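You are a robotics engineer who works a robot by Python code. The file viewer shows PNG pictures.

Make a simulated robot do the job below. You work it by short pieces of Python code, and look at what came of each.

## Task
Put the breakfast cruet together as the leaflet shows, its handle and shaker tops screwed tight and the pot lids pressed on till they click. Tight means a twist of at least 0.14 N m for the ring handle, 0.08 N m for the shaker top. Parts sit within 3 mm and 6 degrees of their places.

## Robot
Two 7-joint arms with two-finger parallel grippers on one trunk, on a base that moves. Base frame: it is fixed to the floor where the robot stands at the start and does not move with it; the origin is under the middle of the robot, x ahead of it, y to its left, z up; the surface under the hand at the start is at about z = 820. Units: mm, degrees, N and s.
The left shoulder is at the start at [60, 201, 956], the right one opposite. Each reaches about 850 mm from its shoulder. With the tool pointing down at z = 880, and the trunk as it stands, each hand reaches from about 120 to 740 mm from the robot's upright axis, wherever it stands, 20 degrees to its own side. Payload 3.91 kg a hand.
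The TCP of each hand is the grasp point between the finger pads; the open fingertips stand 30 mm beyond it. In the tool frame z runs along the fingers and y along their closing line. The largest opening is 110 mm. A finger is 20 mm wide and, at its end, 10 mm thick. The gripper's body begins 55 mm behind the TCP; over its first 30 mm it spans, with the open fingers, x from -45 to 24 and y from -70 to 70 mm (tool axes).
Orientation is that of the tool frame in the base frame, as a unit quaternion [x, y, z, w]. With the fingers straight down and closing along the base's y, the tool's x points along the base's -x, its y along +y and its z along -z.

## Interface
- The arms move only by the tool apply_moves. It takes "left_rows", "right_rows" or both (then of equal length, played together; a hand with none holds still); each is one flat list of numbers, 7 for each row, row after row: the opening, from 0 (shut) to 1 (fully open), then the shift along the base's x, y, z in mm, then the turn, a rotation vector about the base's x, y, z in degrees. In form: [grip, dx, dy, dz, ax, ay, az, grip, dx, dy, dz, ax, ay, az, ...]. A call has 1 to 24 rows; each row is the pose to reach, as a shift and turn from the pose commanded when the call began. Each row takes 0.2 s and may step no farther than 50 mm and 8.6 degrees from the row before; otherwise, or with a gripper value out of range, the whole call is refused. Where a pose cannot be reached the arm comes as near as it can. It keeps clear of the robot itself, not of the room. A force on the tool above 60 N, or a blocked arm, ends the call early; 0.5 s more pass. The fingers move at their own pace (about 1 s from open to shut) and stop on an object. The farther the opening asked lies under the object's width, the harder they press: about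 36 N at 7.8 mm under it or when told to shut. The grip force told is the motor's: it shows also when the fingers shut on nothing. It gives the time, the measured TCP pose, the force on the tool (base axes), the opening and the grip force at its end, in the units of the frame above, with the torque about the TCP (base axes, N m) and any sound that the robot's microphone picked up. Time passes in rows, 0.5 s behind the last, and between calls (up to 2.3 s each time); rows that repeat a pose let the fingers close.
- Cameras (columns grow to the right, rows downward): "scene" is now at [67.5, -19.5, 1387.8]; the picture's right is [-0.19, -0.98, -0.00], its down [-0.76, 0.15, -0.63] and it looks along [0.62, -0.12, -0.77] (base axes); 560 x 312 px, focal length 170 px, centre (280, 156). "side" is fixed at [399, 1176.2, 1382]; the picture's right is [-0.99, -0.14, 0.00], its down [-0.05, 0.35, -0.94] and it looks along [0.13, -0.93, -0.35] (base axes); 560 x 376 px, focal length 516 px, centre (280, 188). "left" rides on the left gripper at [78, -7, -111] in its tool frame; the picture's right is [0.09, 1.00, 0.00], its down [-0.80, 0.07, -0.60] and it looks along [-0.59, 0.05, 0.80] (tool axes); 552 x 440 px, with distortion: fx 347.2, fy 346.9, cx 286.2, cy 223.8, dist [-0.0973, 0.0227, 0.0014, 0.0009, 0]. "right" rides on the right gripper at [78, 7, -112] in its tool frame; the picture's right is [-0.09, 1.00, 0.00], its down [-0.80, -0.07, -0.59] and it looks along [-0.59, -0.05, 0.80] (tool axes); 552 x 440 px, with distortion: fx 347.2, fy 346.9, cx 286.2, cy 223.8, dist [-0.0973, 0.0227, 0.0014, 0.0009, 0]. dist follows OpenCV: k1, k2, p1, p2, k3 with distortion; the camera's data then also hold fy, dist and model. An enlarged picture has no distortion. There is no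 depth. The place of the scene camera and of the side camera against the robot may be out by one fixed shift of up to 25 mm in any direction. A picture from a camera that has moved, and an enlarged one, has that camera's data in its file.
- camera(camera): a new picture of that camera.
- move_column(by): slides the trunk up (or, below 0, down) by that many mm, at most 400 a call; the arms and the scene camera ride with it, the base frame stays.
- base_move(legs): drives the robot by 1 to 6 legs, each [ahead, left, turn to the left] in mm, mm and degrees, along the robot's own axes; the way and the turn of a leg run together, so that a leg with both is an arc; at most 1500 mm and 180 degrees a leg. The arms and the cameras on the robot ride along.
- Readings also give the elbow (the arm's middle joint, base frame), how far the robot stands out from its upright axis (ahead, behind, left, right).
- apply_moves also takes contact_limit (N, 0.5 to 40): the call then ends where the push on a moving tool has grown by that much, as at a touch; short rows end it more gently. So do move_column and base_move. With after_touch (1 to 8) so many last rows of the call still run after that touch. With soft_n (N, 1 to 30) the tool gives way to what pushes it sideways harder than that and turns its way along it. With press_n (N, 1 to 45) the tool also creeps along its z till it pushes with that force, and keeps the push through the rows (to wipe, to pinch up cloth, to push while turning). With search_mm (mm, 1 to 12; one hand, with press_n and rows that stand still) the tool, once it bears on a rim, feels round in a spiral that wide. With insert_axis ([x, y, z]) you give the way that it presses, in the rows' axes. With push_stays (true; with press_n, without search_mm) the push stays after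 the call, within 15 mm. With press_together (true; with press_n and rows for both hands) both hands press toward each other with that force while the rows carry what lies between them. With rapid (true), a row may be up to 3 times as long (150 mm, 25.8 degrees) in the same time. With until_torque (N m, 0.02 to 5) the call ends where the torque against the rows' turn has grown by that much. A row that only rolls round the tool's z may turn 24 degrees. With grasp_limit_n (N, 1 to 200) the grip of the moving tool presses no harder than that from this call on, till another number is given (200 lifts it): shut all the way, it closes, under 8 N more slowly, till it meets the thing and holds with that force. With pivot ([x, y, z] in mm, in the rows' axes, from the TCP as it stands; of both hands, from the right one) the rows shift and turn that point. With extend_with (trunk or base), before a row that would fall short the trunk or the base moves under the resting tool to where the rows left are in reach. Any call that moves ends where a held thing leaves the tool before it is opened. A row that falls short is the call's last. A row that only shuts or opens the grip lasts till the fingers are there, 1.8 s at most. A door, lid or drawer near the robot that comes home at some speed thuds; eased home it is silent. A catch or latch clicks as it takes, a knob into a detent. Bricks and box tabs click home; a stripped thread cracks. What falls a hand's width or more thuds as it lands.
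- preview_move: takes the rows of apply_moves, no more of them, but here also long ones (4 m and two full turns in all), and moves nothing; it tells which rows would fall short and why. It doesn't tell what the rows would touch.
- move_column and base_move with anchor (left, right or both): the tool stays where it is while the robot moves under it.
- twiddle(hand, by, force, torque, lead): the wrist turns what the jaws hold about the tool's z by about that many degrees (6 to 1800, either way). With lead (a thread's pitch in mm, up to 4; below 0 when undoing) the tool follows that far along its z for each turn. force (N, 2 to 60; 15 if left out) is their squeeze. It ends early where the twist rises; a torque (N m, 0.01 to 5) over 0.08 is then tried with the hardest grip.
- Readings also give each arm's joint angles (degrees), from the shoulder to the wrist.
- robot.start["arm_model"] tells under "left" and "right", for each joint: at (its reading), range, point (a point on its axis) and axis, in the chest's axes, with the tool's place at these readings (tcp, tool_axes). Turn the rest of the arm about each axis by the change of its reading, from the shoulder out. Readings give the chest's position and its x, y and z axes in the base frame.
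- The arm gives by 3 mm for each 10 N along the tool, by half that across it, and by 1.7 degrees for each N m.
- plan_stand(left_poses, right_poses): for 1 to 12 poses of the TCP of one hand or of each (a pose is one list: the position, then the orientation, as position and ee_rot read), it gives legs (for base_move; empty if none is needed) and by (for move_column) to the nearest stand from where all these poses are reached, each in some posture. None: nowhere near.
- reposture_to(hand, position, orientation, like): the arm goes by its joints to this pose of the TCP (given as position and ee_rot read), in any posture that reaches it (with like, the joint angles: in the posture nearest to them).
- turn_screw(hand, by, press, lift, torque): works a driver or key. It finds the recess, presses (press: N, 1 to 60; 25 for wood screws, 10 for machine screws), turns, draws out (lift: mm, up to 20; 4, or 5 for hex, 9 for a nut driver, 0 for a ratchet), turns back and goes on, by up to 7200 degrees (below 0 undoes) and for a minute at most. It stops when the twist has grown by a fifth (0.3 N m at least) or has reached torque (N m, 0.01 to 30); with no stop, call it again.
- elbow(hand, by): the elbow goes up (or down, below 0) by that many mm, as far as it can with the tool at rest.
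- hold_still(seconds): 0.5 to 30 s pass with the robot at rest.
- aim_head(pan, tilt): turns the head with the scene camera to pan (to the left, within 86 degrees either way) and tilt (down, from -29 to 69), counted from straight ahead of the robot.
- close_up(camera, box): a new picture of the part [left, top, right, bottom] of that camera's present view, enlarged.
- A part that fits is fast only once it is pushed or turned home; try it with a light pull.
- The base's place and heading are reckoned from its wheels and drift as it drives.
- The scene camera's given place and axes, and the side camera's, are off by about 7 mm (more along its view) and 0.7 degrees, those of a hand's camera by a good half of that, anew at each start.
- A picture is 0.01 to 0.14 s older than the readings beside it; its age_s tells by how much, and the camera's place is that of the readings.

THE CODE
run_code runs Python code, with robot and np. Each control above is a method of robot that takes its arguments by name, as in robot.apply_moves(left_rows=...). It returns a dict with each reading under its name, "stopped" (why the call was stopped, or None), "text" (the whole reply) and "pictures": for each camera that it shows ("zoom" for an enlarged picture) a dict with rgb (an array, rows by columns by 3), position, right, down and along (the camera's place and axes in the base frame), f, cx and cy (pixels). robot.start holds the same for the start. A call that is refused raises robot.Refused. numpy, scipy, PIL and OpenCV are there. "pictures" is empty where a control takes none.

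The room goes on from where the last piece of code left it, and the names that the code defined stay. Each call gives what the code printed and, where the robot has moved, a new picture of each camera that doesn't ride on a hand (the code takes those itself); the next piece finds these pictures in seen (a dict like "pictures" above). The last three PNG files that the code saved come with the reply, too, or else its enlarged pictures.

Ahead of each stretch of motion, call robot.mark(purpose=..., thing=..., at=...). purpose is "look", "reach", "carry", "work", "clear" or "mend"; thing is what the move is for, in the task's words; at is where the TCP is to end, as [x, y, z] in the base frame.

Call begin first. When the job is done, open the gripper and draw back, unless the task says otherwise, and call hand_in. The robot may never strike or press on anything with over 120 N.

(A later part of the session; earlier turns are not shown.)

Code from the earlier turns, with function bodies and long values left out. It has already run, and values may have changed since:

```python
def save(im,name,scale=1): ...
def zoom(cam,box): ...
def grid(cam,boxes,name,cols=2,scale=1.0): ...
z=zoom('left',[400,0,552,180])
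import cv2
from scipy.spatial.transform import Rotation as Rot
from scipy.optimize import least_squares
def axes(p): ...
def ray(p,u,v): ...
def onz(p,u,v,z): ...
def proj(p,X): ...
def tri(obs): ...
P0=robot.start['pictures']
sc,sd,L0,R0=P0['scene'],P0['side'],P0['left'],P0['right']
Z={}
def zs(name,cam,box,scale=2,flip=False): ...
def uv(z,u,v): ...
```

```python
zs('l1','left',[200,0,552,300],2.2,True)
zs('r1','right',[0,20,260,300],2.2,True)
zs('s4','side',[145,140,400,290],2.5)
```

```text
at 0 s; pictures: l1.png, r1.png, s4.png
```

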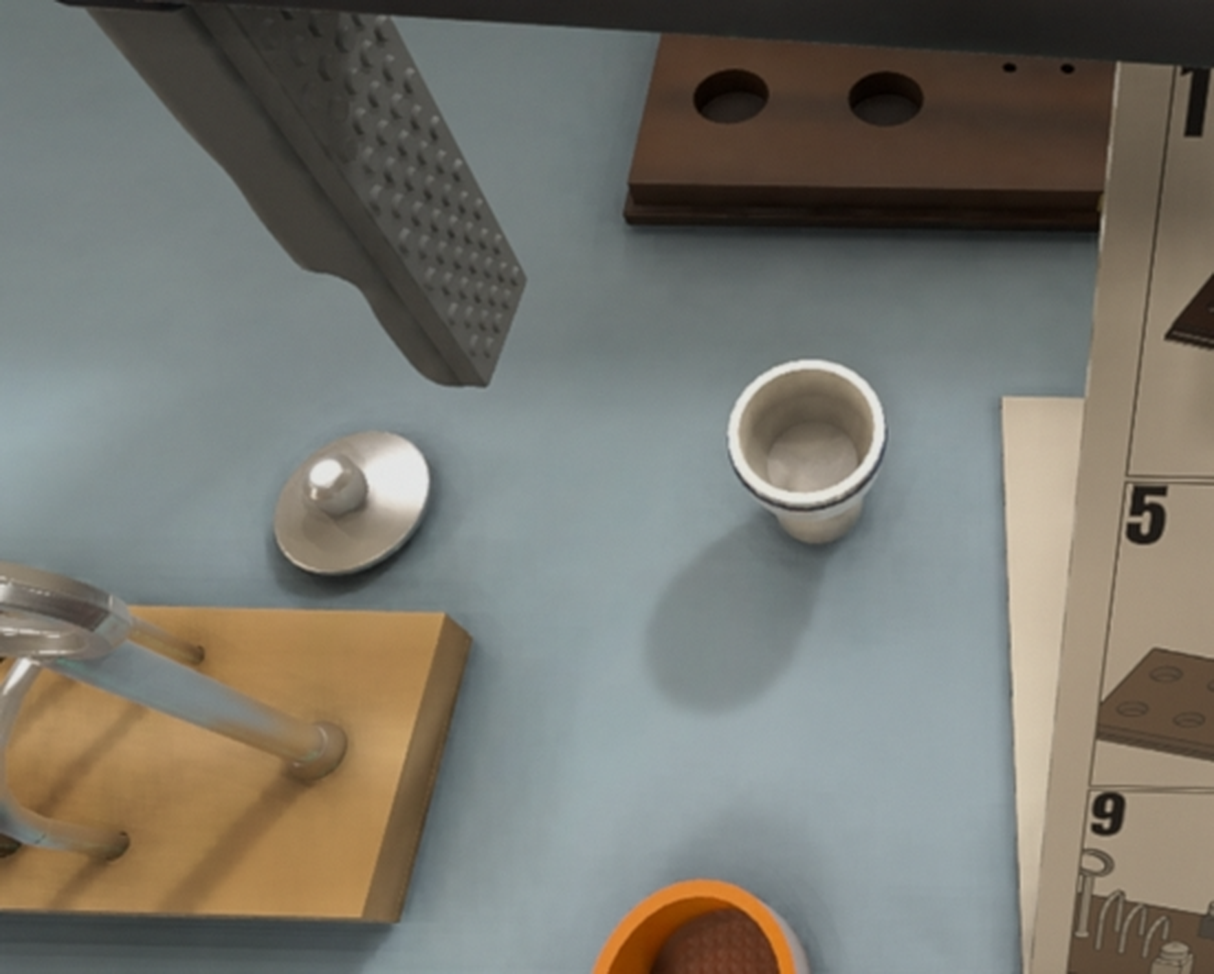

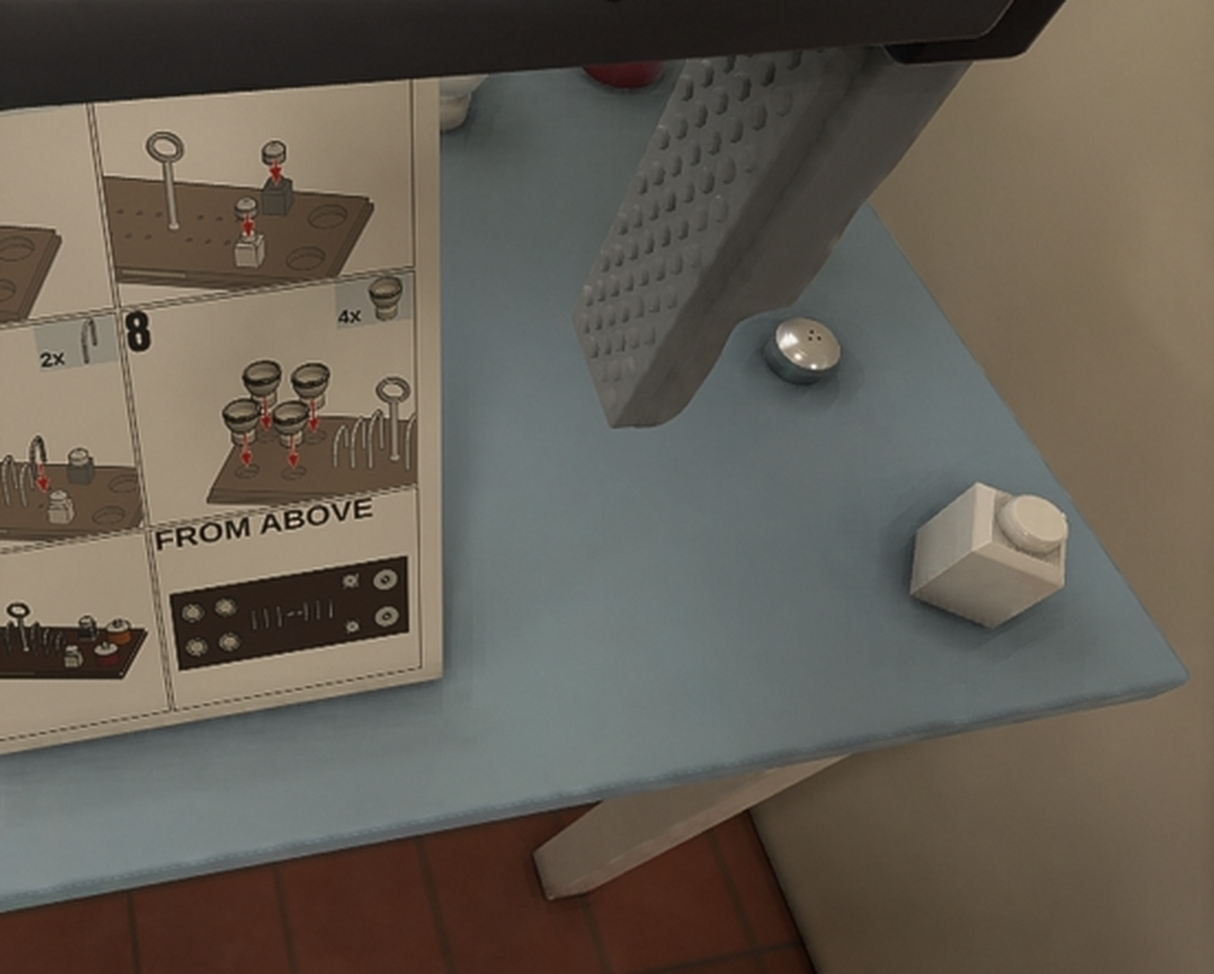

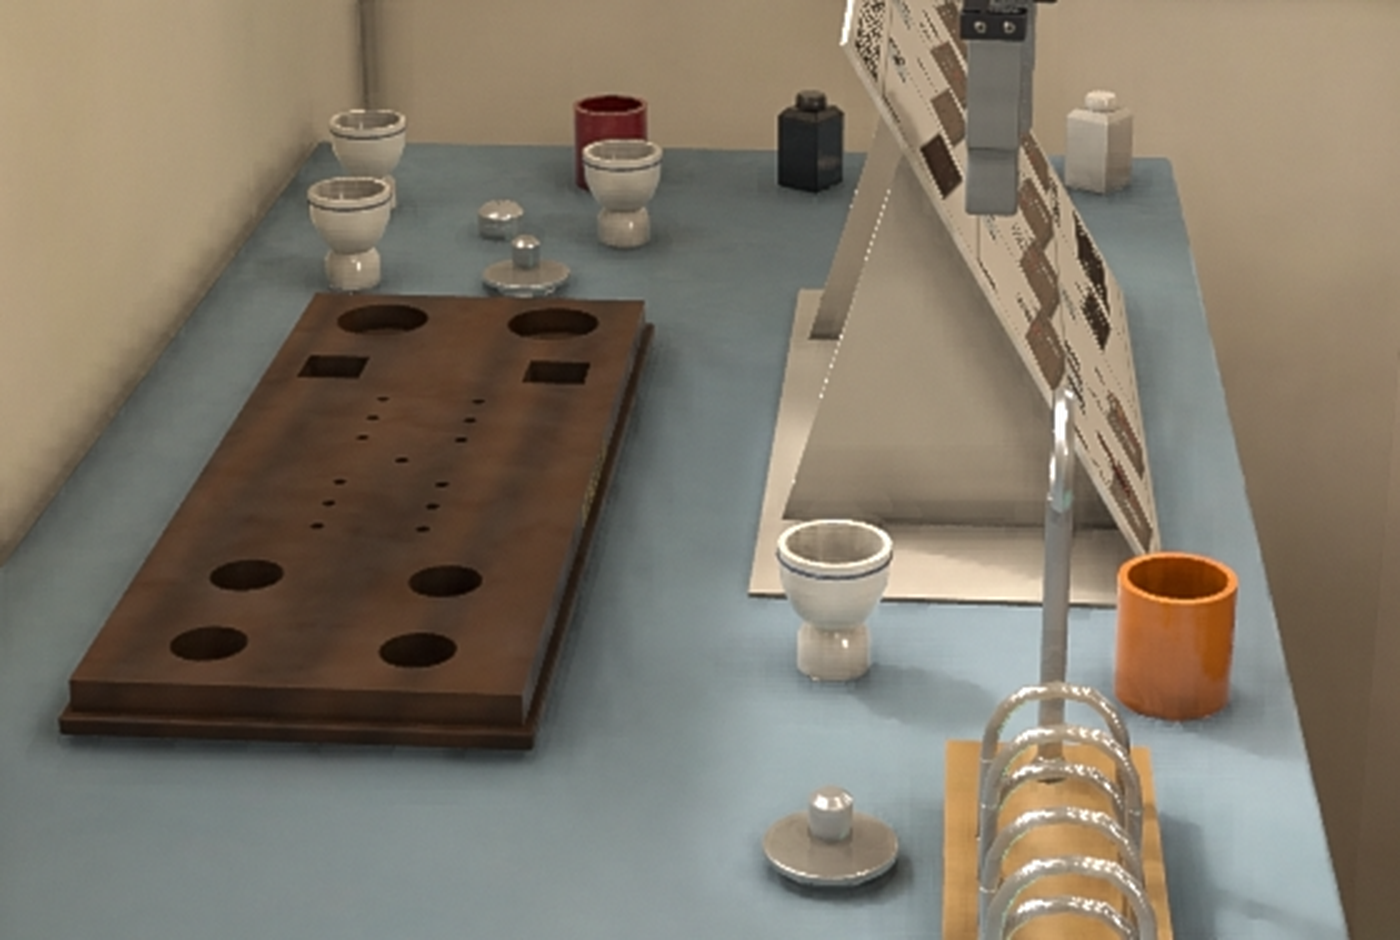

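```python
camof={'s1':'side','s2':'side','s4':'side','s3':'scene','l1':'left','r1':'right'}
obs={
'A':[('s4',522,697),('l1',629,184)],
'B':[('s4',418,650),('l1',731,96),('s3',335,306)],
'C':[('s4',445,580),('l1',886,98),('s3',419,292)],
'D':[('s4',209,643),('s3',329,238)],
'E':[('s4',246,575),('s3',406,226)],
'F':[('s4',423,529),('l1',1009,68),('s3',481,265)],
'G':[('s4',432,506),('l1',1067,69)],
'H':[('s4',317,526),('s3',472,229)],
'cup1':[('s4',835,541),('l1',808,432),('s3',414,426)],
'rackFR':[('s4',946,741),('l1',444,613),('s3',265,547)],
'rackNR':[('s4',1151,746),('l1',362,918)],
'plate':[('s4',750,594),('l1',1001,397),('s3',509,416)],
'orange':[('s4',1178,574),('s3',418,614)],
'tblFR':[('s4',1170,158),('r1',1187,675)],
'white':[('s4',1101,95),('r1',1035,520)],
'leafBR':[('r1',442,678),('s3',1125,493)],
'top1':[('r1',810,340),('s3',1276,320)],
'black':[('s4',811,95),('s3',1246,216)],
'cupfar':[('s4',368,118),('s3',1006,58)],
'cupmid':[('s4',350,187),('s3',878,87)],
'lid1':[('s4',832,793),('l1',325,472),('s3',186,507)],
'g8':[('r1',147,527),('s3',989,402)],
'g4':[('r1',118,310),('s3',991,275)],
'g12':[('r1',172,710),('s3',988,516)],
}
cams=['scene','side','left','right']
def adj(p,d):
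    q=dict(p); Rm=Rot.from_rotvec(np.radians(d[3:6])).as_matrix()
    q['position']=np.array(p['position'])+d[:3]
    for k in ('right','down','along'): q[k]=Rm@np.array(p[k])
    return q
names=list(obs)
X0=np.array([tri([uv(Z[n],u,v) for n,u,v in obs[k]])[0] for k in names])
def res(x):
    D=x[:24].reshape(4,6).copy(); sh=x[24:27]; X=x[27:].reshape(-1,3); r=[]
    r+=list(D[0,:3]/5)+list(D[1,:3]/5)+list(D[2,:3]/2.5)+list(D[3,:3]/2.5)+list(D[:2,3:].ravel()/.5)+list(D[2:,3:].ravel()/.3)+list(sh/12)
    D[0,:3]+=sh; D[1,:3]+=sh
    for i,k in enumerate(names):
        for n,u,v in obs[k]:
            z,a,b=uv(Z[n],u,v); q=adj(z,D[cams.index(camof[n])])
            r+=list((proj(q,X[i])[0]-[a,b])/0.9)
    ii=[names.index(k) for k in 'ABCDEFGH']; r+=list((X[ii,2]-X[ii,2].mean())/.5)
    r.append((X[names.index('rackFR'),2]-X[names.index('rackNR'),2])/.5)
    r.append((X[names.index('plate'),2]-2-X[names.index('tblFR'),2])/1.5)
    r.append((X[names.index('white'),2]-X[names.index('black'),2])/1)
    r.append((X[names.index('cup1'),2]-X[names.index('cupfar'),2])/1)
    return np.array(r)
s=least_squares(res,np.r_[np.zeros(27),X0.ravel()])
D=s.x[:24].reshape(4,6).copy(); sh=s.x[24:27]; D[0,:3]+=sh; D[1,:3]+=sh
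print(D,sh,np.sqrt((s.fun**2).mean()),np.abs(s.fun).max())
XX=dict(zip(names,s.x[27:].reshape(-1,3)))
for k in names: print(k,XX[k])
DC=dict(zip(cams,D))
```

```text
[[-22.15  15.46  20.59  -0.03   0.18  -0.15]
 [-14.53  13.34  16.56  -0.15  -0.2    0.18]
 [ -0.36  -2.06  -0.79  -0.29   0.16   0.22]
 [  1.1    1.48   0.05   0.23  -0.13  -0.07]] [-16.88  13.25  17.09] 0.3805953572261929 1.4243504333044816
A [629.64 163.62 845.05]
B [682.87 130.5  845.38]
C [688.05  61.56 845.38]
D [773.66 136.55 845.34]
E [778.66  68.75 845.33]
F [712.1    7.67 845.29]
G [714.23 -18.66 845.27]
H [762.36  11.33 845.27]
cup1 [509.3   68.11 878.98]
rackFR [452.01 178.42 845.38]
rackNR [371.12 172.1  845.47]
plate [557.76   3.68 819.84]
orange [361.79  73.8  875.89]
tblFR [ 367.76 -737.19  817.28]
white [ 415.13 -659.31  880.96]
leafBR [ 392.62 -433.4   825.12]
top1 [ 528.17 -640.22  833.92]
black [ 608.34 -638.15  880.78]
cupfar [ 889.87 -547.31  878.94]
cupmid [ 860.58 -399.62  879.51]
lid1 [492.57 232.94 849.39]
g8 [ 433.11 -320.93  905.83]
g4 [ 474.78 -317.56  984.31]
g12 [ 389.58 -324.49  828.79]
at 0 s; pictures: none, as the robot has not moved
```

```python
def W(n,u,v,z):
    p,a,b=uv(Z[n],u,v); return onz(adj(p,DC[camof[n]]),a,b,z)
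def Wp(n,u,v,ax,val):
    p,a,b=uv(Z[n],u,v); o,d=ray(adj(p,DC[camof[n]]),a,b); return o+d*(val-o[ax])/d[ax]
for k,(u,v) in dict(cNL=(522,697),cFL=(70,681),cFR=(316,294),cNR=(644,301),potF=(382,319),potN=(553,323),sqF=(333,366),sqN=(556,372),ctr=(402,460),h1F=(383,399),h1N=(478,401),h2F=(373,417),h2N=(469,420),h3F=(362,437),h3N=(461,440),h4F=(339,482),h4N=(442,484),h5F=(328,503),h5N=(432,506)).items():
    print(k,W('s4',u,v,845.3))
for k,(u,v,z) in dict(red=(611,103,876),cup4=(623,149,879),top2=(501,207,834),lid2=(526,239,849.4),plateFR=(798,290,820),tblBR=(318,143,819),tblB=(0,570,819),tblF=(1348,938,819)).items():
    print(k,W('s4',u,v,z))
for y in (-20,-10,0): print('leaf top left',Wp('s1',265,262,1,y))
for y in (-420,-430): print('leaf top right',Wp('s1',291,107,1,y))
print(W('s3',563,628,825))
print('chest front',Wp('s2',750,420,1,0),Wp('s2',890,710,1,200),Wp('s2',1100,735,1,50),Wp('s2',800,590,1,100))
print('cam',Wp('s1',620,62,1,28),Wp('s1',590,95,1,28),Wp('s1',310,195,1,34),Wp('s1',335,60,1,34),Wp('s1',478,60,1,34))
print('wall',W('s2',690,612,0),W('r1',750,812,0),W('r1',815,972,0),W('r1',545,897,0))
print('table left',onz(adj(sc,DC['scene']),118,213,819),onz(adj(sc,DC['scene']),146,122,819))
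```

```text
cNL [629.26 165.68 845.3 ]
cFL [820.31 178.26 845.3 ]
cFR [ 855.25 -302.58  845.3 ]
cNR [ 665.04 -316.88  845.3 ]
potF [ 806.34 -267.13  845.3 ]
potN [ 709.27 -274.02  845.3 ]
sqF [ 813.22 -192.03  845.3 ]
sqN [ 691.92 -199.89  845.3 ]
ctr [742.96 -71.16 845.3 ]
h1F [ 773.81 -149.16  845.3 ]
h1N [ 723.76 -153.29  845.3 ]
h2F [ 772.35 -124.16  845.3 ]
h2N [ 722.26 -127.02  845.3 ]
h3F [770.73 -97.3  845.3 ]
h3N [ 719.99 -100.4   845.3 ]
h4F [766.43 -40.23 845.3 ]
h4N [715.95 -44.83 845.3 ]
h5F [764.65 -15.   845.3 ]
h5N [714.27 -18.49 845.3 ]
red [ 741.04 -615.65  876.  ]
cup4 [ 711.45 -502.    879.  ]
top2 [ 793.93 -510.71  834.  ]
lid2 [ 753.59 -404.89  849.4 ]
plateFR [ 588.79 -417.91  820.  ]
tblBR [ 967.09 -682.43  819.  ]
tblB [915.85  25.8  819.  ]
tblF [296.17 259.95 819.  ]
leaf top left [ 518.46  -20.   1080.41]
leaf top left [ 517.36  -10.   1083.04]
leaf top left [ 516.25    0.   1085.67]
leaf top right [ 545.91 -420.   1084.87]
leaf top right [ 546.91 -430.   1082.92]
[362.52 -12.56 825.  ]
chest front [186.34   0.   767.84] [120.82 200.   686.13] [-56.95  50.   572.53] [160.28 100.   700.16]
cam [ 342.44   28.   1197.92] [ 355.77   28.   1181.67] [ 490.31   34.   1129.64] [ 479.18   34.   1196.87] [ 410.12   34.   1198.41]
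wall [  80.74 -922.1     0.  ] [ 443.49 -915.58    0.  ] [ 300.69 -924.22    0.  ] [ 386.91 -680.16    0.  ]
table left [371.03 511.93 819.  ] [882.1  561.08 819.  ]
at 0 s; pictures: none, as the robot has not moved
```

```python
zs('s5','scene',[128,150,222,216],2.5); camof['s5']='scene'
zs('s6','side',[280,195,400,352],2.5); camof['s6']='side'
zs('r2','right',[215,195,450,275],2.5,True); camof['r2']='right'
print(robot.plan_stand(left_poses=[[412,205,985,0,1,0,0],[743,-71,985,0,1,0,0],[395,420,930,0,1,0,0],[748,-151,900,0,1,0,0]],right_poses=[[415,-659,870,0,1,0,0],[813,-192,880,0,1,0,0],[794,-511,850,0,1,0,0]])['text'])
```

```text
legs: [[300.0, -150.0, 0.0]]
by: -100.0
at 0 s; pictures: scene, side, s5.png, s6.png, r2.png
```

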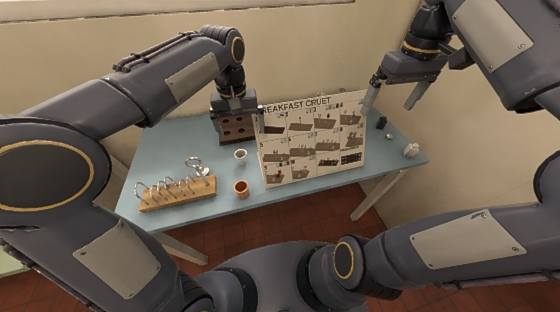

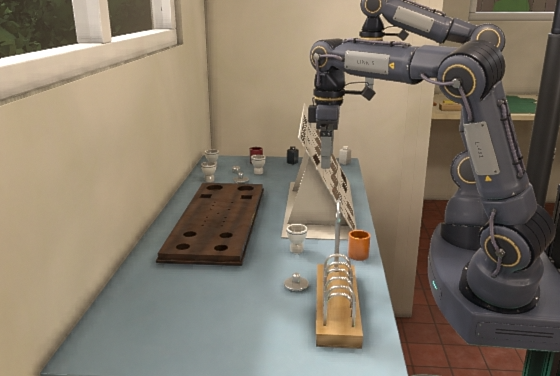

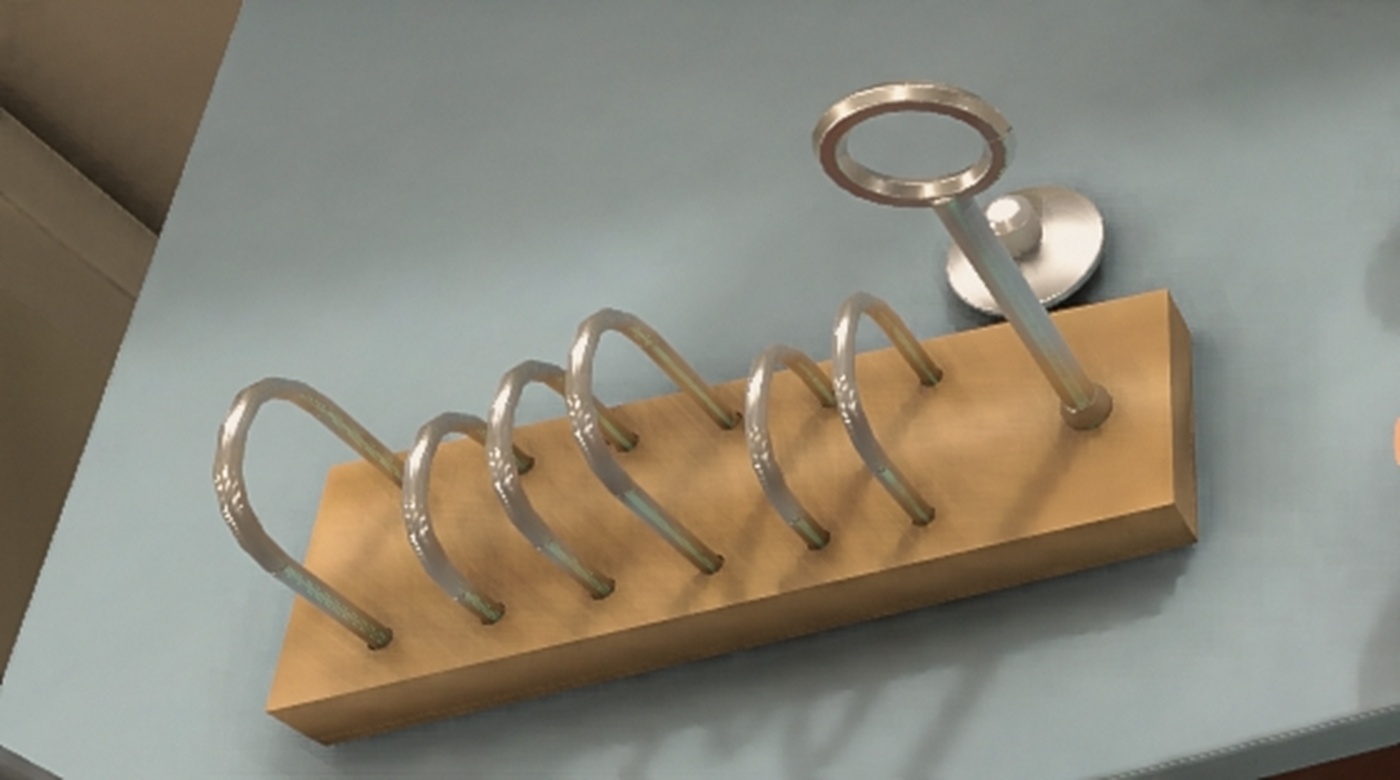

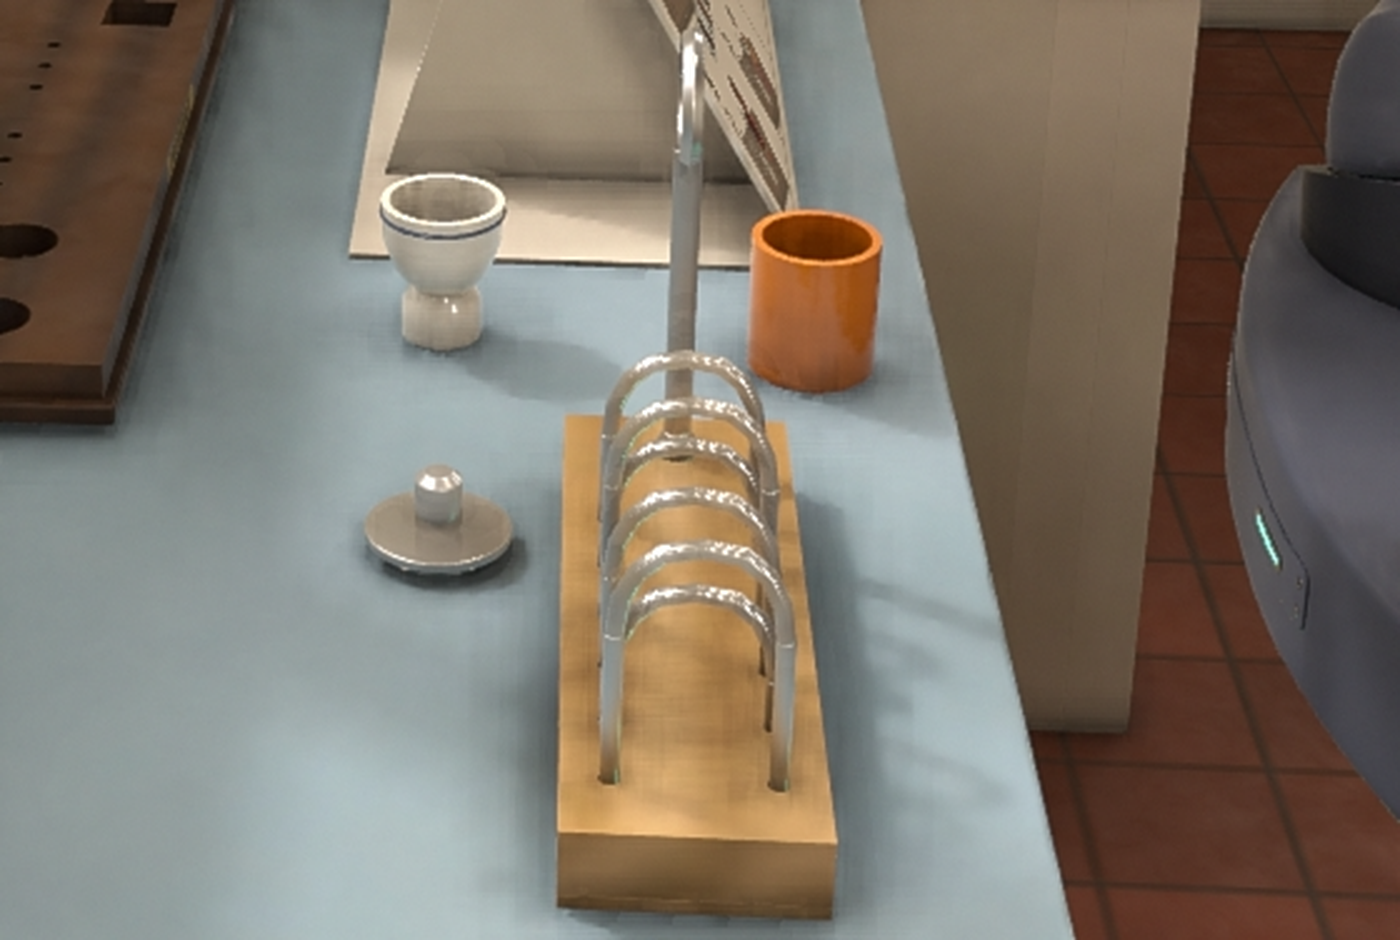

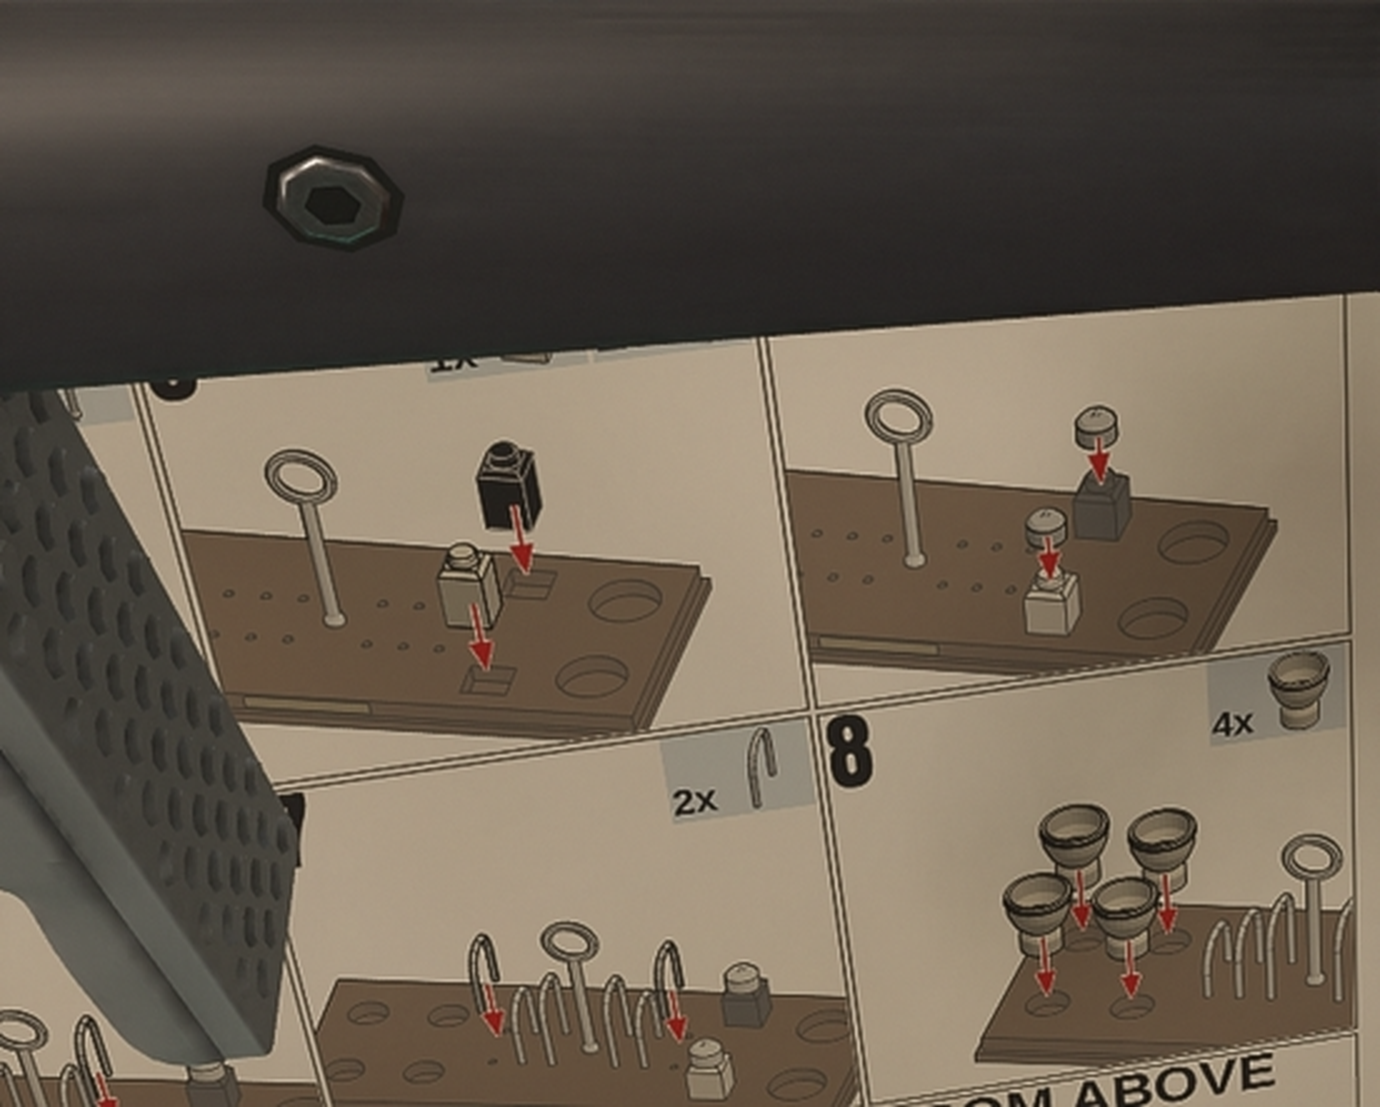

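```python
near=[W('s5',u,v,845.4) for u,v in [(923,516),(817,539),(711,563),(600,587),(491,612),(379,637)]]
far=[W('s5',u,v,845.4) for u,v in [(931,377),(828,398),(730,420),(626,441),(524,463)]]
print(np.array(near)); print(np.array(far))
print('side feet',W('s6',608,779,845.4),W('s6',779,787,845.4))
def T(*o): return tri([(adj(uv(Z[n],u,v)[0],DC[camof[n]]),)+uv(Z[n],u,v)[1:] for n,u,v in o])
print('collar',W('s5',1087,412,846),W('l1',317,752,847))
print('ring centre',T(('s5',913,144),('s6',690,95)))
for nm,(u,v) in dict(top=(692,27),bot=(688,165)).items(): print(nm,Wp('s6',u,v,1,207))
for nm,(u,v) in dict(l=(812,148),r=(1015,142),t=(905,82),b=(925,205),li=(848,148),ri=(980,145)).items(): print(nm,Wp('s5',u,v,0,409))
ys=[(n[1]+2) for n in near]
for y,(u,v) in zip(ys,[(683,351),(688,437),(691,397),(695,487),(697,585),(699,541)]): print('hoop top',Wp('s6',u,v,1,y))
print('arc start',Wp('s6',612,637,1,ys[5]+2))
print('wire',Wp('s6',602,700,1,ys[5]+2),Wp('s6',622,700,1,ys[5]+2))
print('cup',Wp('s6',380,203,1,68),Wp('s6',507,203,1,68),Wp('s6',402,320,1,68),Wp('s6',483,320,1,68))
print('pot',Wp('s6',752,238,1,74),Wp('s6',882,238,1,74))
print('lid',Wp('s6',364,533,1,233),Wp('s6',513,533,1,233),Wp('s6',415,500,1,233),Wp('s6',462,500,1,233),Wp('s6',438,472,1,233))
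print('holes',W('s4',380,650,845.3),W('s4',457,650,845.3),W('s4',508,323,845.3),W('s4',598,323,845.3),W('s4',523,382,845.3),W('s4',584,383,845.3))
```

```text
[[381.76 247.79 845.4 ]
 [379.99 278.48 845.4 ]
 [377.91 308.63 845.4 ]
 [376.15 339.76 845.4 ]
 [373.96 369.73 845.4 ]
 [371.98 400.06 845.4 ]]
[[432.2  251.21 845.4 ]
 [430.51 282.56 845.4 ]
 [428.15 311.83 845.4 ]
 [426.57 342.57 845.4 ]
 [424.52 372.16 845.4 ]]
side feet [421.48 401.59 845.4 ] [370.66 398.39 845.4 ]
collar [409.   200.82 846.  ] [409.39 200.71 847.  ]
ring centre (array([410.4 , 200.96, 985.06]), array([0.24, 0.24]))
top [ 410.27  207.   1012.42]
bot [409.8  207.   961.27]
l [409.   223.54 991.3 ]
r [409.   175.97 981.8 ]
t [ 409.    192.71 1011.32]
b [409.   206.74 961.15]
li [409.   215.44 989.23]
ri [409.   184.63 982.68]
hoop top [407.94 249.79 911.72]
hoop top [404.43 280.48 896.07]
hoop top [403.33 310.63 927.13]
hoop top [400.31 341.76 912.65]
hoop top [397.93 371.73 896.26]
hoop top [397.39 402.06 929.57]
arc start [421.51 404.06 896.42]
wire [423.87 404.06 874.55] [417.97 404.06 875.11]
cup [535.73  68.   875.11] [484.56  68.   878.4 ] [526.62  68.   823.35] [493.52  68.   825.7 ]
pot [387.09  74.   872.28] [336.76  74.   875.61]
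lid [519.09 233.   822.13] [465.72 233.   826.61] [500.8  233.   837.09] [484.03 233.   838.46] [492.67 233.   849.03]
holes [698.91 132.29 845.3 ] [666.19 127.68 845.3 ] [ 734.35 -270.54  845.3 ] [ 684.19 -277.5   845.3 ] [ 706.31 -183.1   845.3 ] [ 673.84 -186.16  845.3 ]
at 0 s; pictures: none, as the robot has not moved
```

```python
import time
S=dict(robot.start)
LOG=[]
def upd(r,show=True,hands=('left','right')):
    for k,v in r.items():
        if k not in('pictures',): S[k]=v
    LOG.append({k:v for k,v in r.items() if k!='pictures'})
    if show:
        extra=[l for l in r['text'].split('\n') if not any(l.startswith(x) for x in('time','left_','right_','trunk tr','robot x','stands','chest','head pan'))]
        print('t',r.get('time'),'stopped:',r.get('stopped'),extra)
        for h in hands:
            print(' ',h[0],np.array(S[h+'_position']),'ypr',tdesc(h),'F',np.array(S[h+'_contact_force']),'T',np.array(S[h+'_wrist_torque']),'w',S[h+'_width'],'gf',S[h+'_finger_force'],'\n    q',np.array(S[h+'_joint angles']),'elb',np.array(S[h+'_elbow']),'chest z',S['chest position'][2])
    return r
def pos(h): return np.array(S[h+'_position'],float)
def rot(h): return Rot.from_quat(S[h+'_ee_rot'])
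R_DOWN=Rot.from_quat([0,1,0,0])
def ori(yaw=0,tilt=0,roll=0):
    # yaw about base z from the default; tilt about tool y (plus: wrist leans away from camera side)
    return Rot.from_euler('z',yaw,degrees=True)*Rot.from_euler('y',tilt,degrees=True)*Rot.from_euler('x',roll,degrees=True)*R_DOWN
def tdesc(h): return (rot(h)*R_DOWN.inv()).as_euler('ZYX',degrees=True)
def big(cam,k=3,box=None):
    # stitched enlarged, undistorted picture
    base=robot.camera(camera=cam)['pictures'][cam]; H,Wd=base['rgb'].shape[:2]
    if box is None: box=[0,0,Wd,H if cam in('scene','side') else 300]
    tw,th=Wd/k,H/k
    nx=max(1,int(np.ceil((box[2]-box[0])/(tw*.9)))); ny=max(1,int(np.ceil((box[3]-box[1])/(th*.9))))
    xs=np.linspace(box[0],max(box[0],box[2]-tw),nx); ys=np.linspace(box[1],max(box[1],box[3]-th),ny)
    tiles=[zoom(cam,[x,y,min(x+tw,Wd),min(y+th,H)]) for y in ys for x in xs]
    f=base['f']*k
    x0=min(-t['cx']/t['f'] for t in tiles); x1=max((t['rgb'].shape[1]-t['cx'])/t['f'] for t in tiles)
    y0=min(-t['cy']/t['f'] for t in tiles); y1=max((t['rgb'].shape[0]-t['cy'])/t['f'] for t in tiles)
    cx,cy=-x0*f,-y0*f; size=(int((x1-x0)*f),int((y1-y0)*f))
    acc=np.zeros((size[1],size[0],3),np.float32); wt=np.zeros((size[1],size[0]),np.float32)
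    for t in tiles:
        s=f/t['f']; M=np.array([[s,0,cx-s*t['cx']+(s-1)*PC],[0,s,cy-s*t['cy']+(s-1)*PC]])
        h,w=t['rgb'].shape[:2]; m=np.minimum.outer(np.minimum(np.arange(h)+1,h-np.arange(h)),np.minimum(np.arange(w)+1,w-np.arange(w))).astype(np.float32)**2
        mm=cv2.warpAffine(m,M,size); acc+=cv2.warpAffine(t['rgb'].astype(np.float32),M,size,flags=cv2.INTER_CUBIC,borderMode=cv2.BORDER_REPLICATE)*mm[...,None]; wt+=mm
    p={a:tiles[0][a] for a in('position','right','down','along')}
    p.update(f=f,cx=cx,cy=cy,rgb=np.clip(acc/np.maximum(wt,1e-6)[...,None],0,255).astype(np.uint8),cam=cam)
    if cam in('left','right'): p['tcp']=pos(cam); p['R']=rot(cam)
    return p
PC=0.0
t0=time.time(); B={}
B['L0']=big('left'); B['R0']=big('right'); print(time.time()-t0,B['L0']['rgb'].shape)
robot.mark(purpose='reach',thing='ring handle',at=[444,34,1252])
r=upd(robot.move_column(by=180))
B['L1']=big('left'); B['R1']=big('right')
save(B['L1']['rgb'][::-1,::-1],'a.png'); save(B['R1']['rgb'][::-1,::-1],'b.png')
zs('s7','side',[330,100,560,376],2.2); camof['s7']='side'
```

```text
14.969096899032593 (997, 1819, 3)
t 2.7 stopped: None []
  l [ 444.5   34.3 1250.8] ypr [0.   0.11 0.11] F [ 0.3 -0.7  0.3] T [ 0.   -0.02  0.01] w 110.1 gf 0.1 
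    q [-37.6  28.2  -4.3  71.9 -14.6  91.4  34.7] elb [ 184.9  211.3 1449.2] chest z 1136.2
  r [ 349.8 -334.9 1350.7] ypr [-0.23  0.11  0.11] F [0.2 0.6 1.5] T [0.01 0.05 0.01] w 109.9 gf 0.0 
    q [ 21.3  -1.1  24.5  71.7 -20.7 109.2  -3.7] elb [  54.3 -314.1 1452.4] chest z 1136.2
at 3 s; pictures: scene, side, a.png, b.png, s7.png
```

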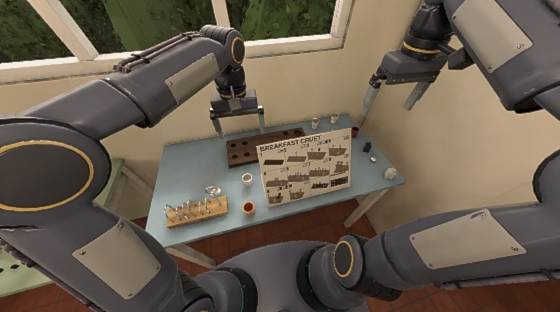

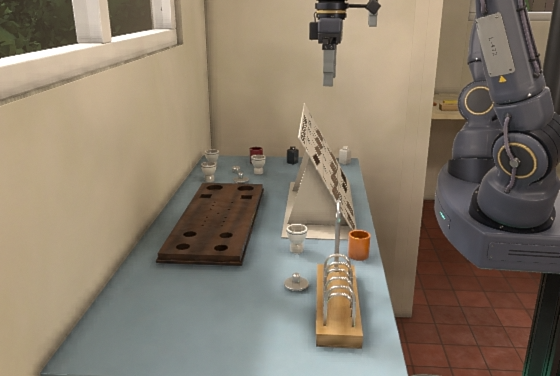

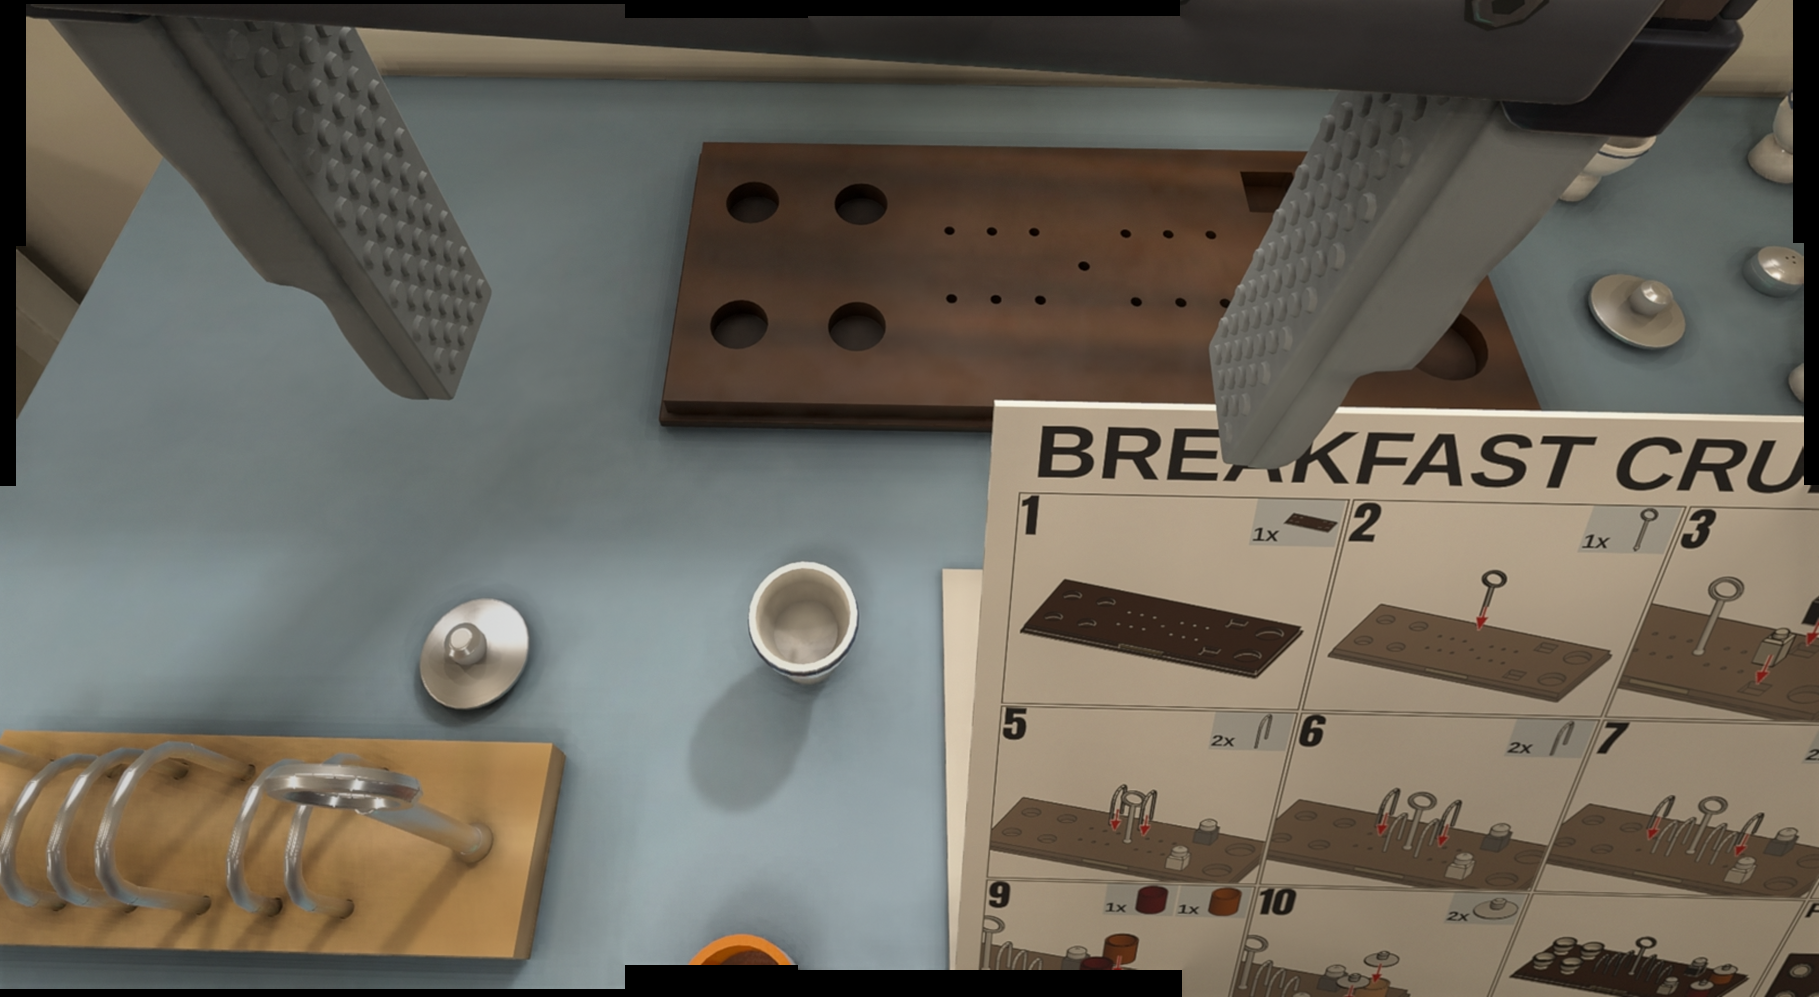

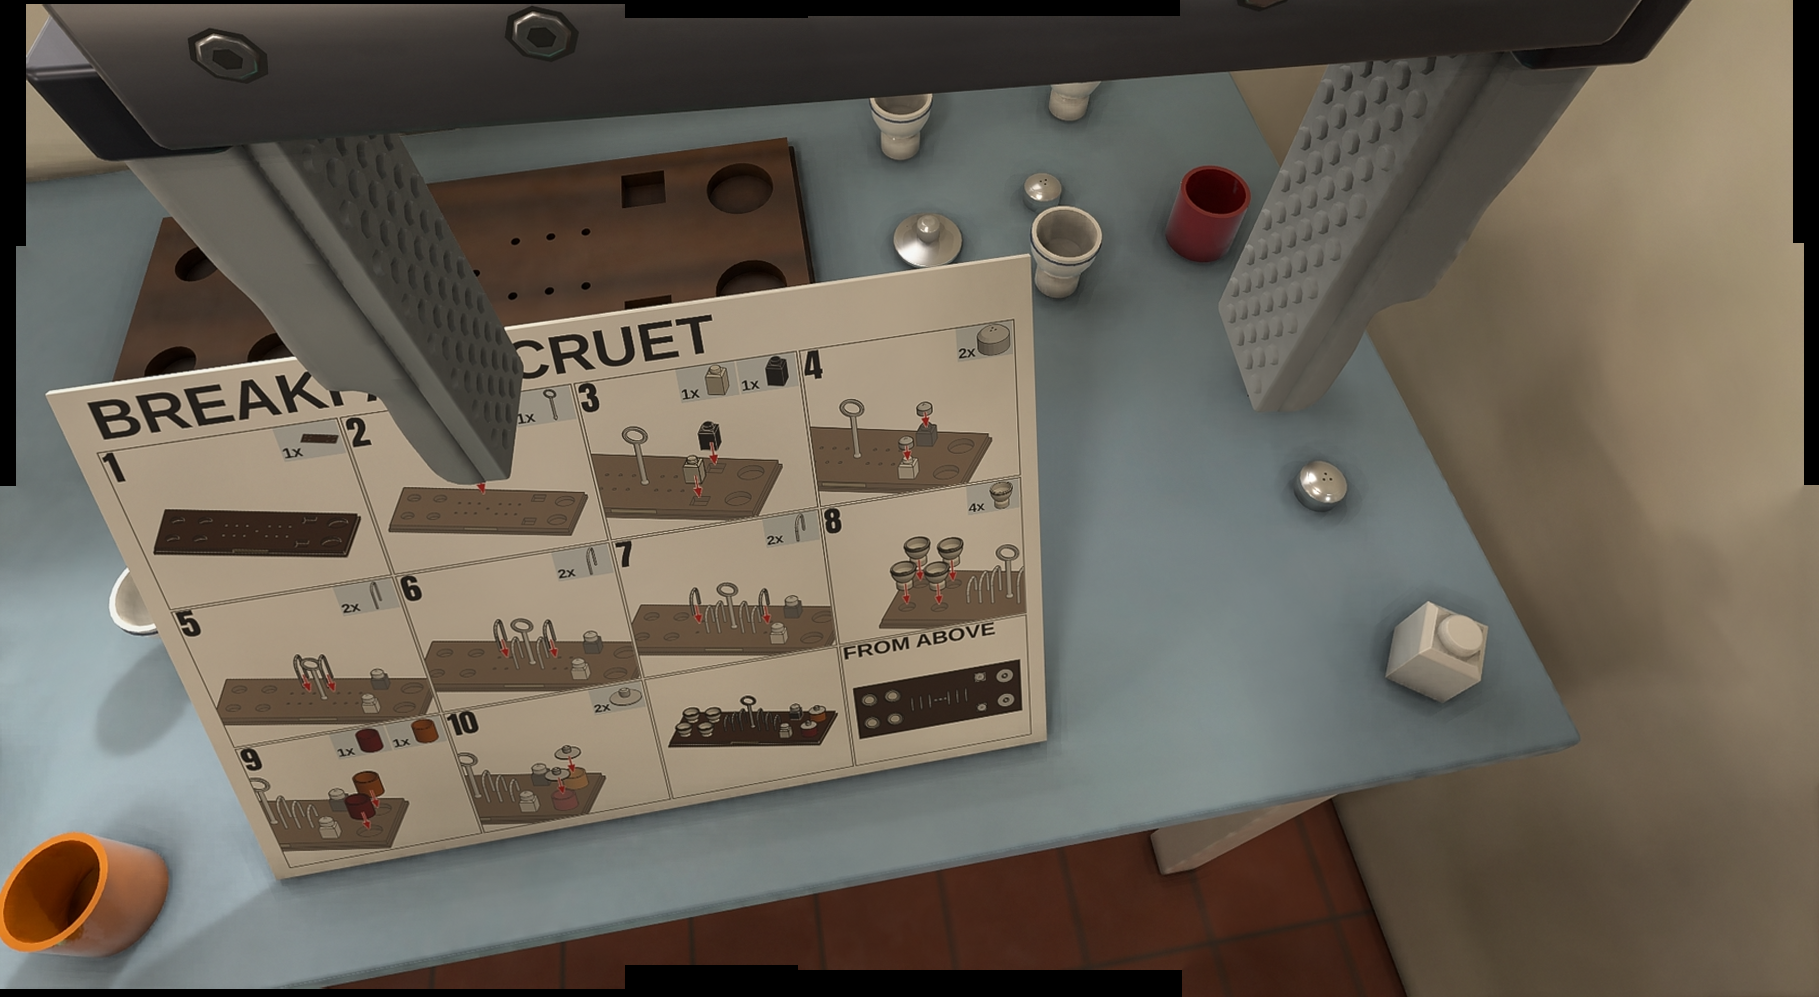

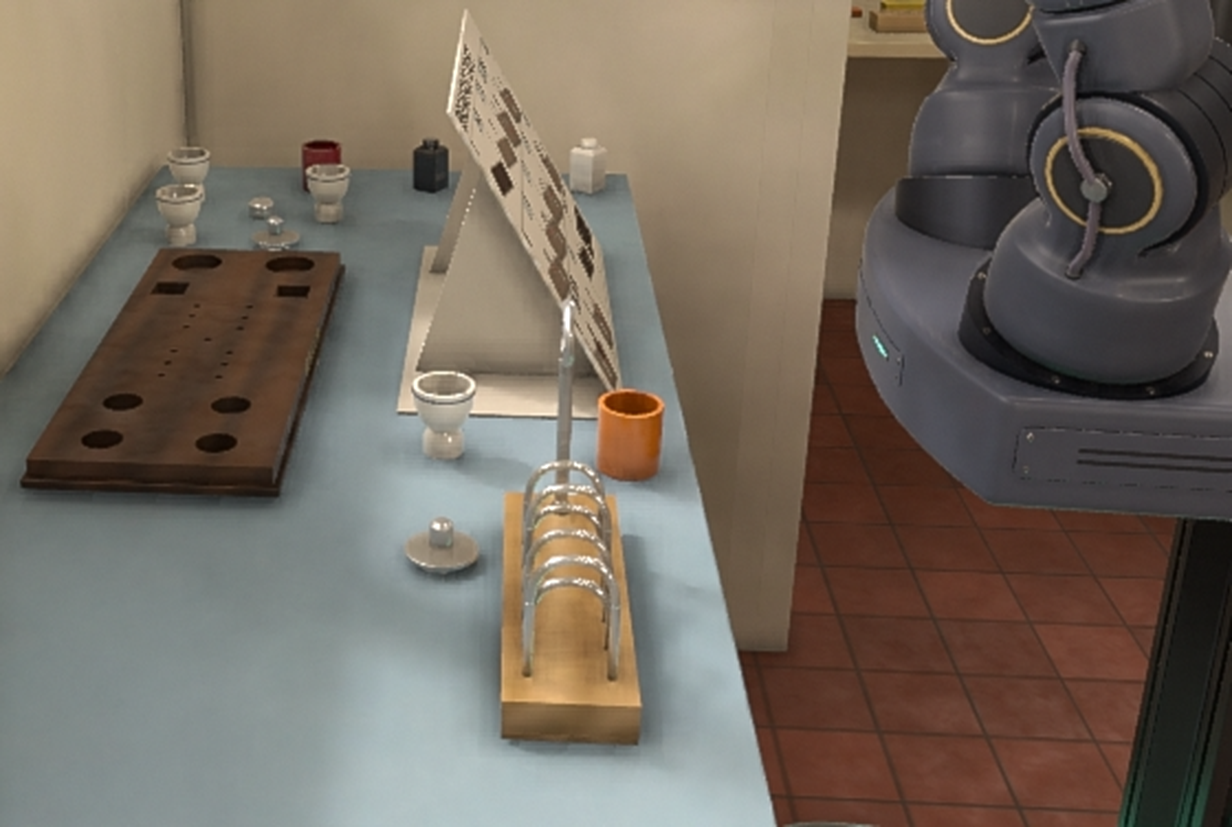

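```python
def chestpt(a,b):
    p1,u1,v1=uv(Z['s2'],*a); p2,u2,v2=uv(Z['s7'],*b)
    q1=adj(p1,DC['side']); q1['position']=q1['position']+[0,0,180]
    return tri([(q1,u1,v1),(adj(p2,DC['side']),u2,v2)])
print(chestpt((890,710),(990,503))); print(chestpt((773,494),(879,347))); print(chestpt((912,595),(1003,400))); print(chestpt((941,645),(1030,436)))
for y in (0,60,120,180): print(y,[Wp('s7',u,v,1,y)[[0,2]] for u,v in [(857,300),(870,370),(910,430),(950,470)]])
def rows_for(h,path,g):
    p0=pos(h); R0=rot(h); out=[]
    for (p,R),gg in zip(path,g): out+=[float(gg)]+list(map(float,p-p0))+list(map(float,np.degrees((R*R0.inv()).as_rotvec())))
    return out
for yaw in (94,-86):
    print(robot.preview_move(left_rows=rows_for('left',[(np.array([409,201,1060.]),ori(yaw)),(np.array([409,201,990.]),ori(yaw))],[.5,.5]))['text'])
```

```text
(array([132.08, 247.46, 900.02]), array([1.33, 1.33]))
(array([178.77,  69.4 , 931.64]), array([0.43, 0.43]))
(array([126.64, 229.78, 965.89]), array([0.63, 0.63]))
(array([117.02, 265.12, 958.15]), array([0.43, 0.43]))
0 [array([187.53, 942.26]), array([171.44, 882.19]), array([134.57, 830.82]), array([ 99.1 , 796.76])]
60 [array([197.46, 965.28]), array([182.19, 908.24]), array([147.18, 859.45]), array([113.49, 827.11])]
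120 [array([207.39, 988.29]), array([192.93, 934.28]), array([159.78, 888.09]), array([127.89, 857.47])]
180 [array([ 217.33, 1011.31]), array([203.68, 960.33]), array([172.39, 916.73]), array([142.28, 887.82])]
every row is in reach
every row is in reach
at 3 s; pictures: scene, side
```

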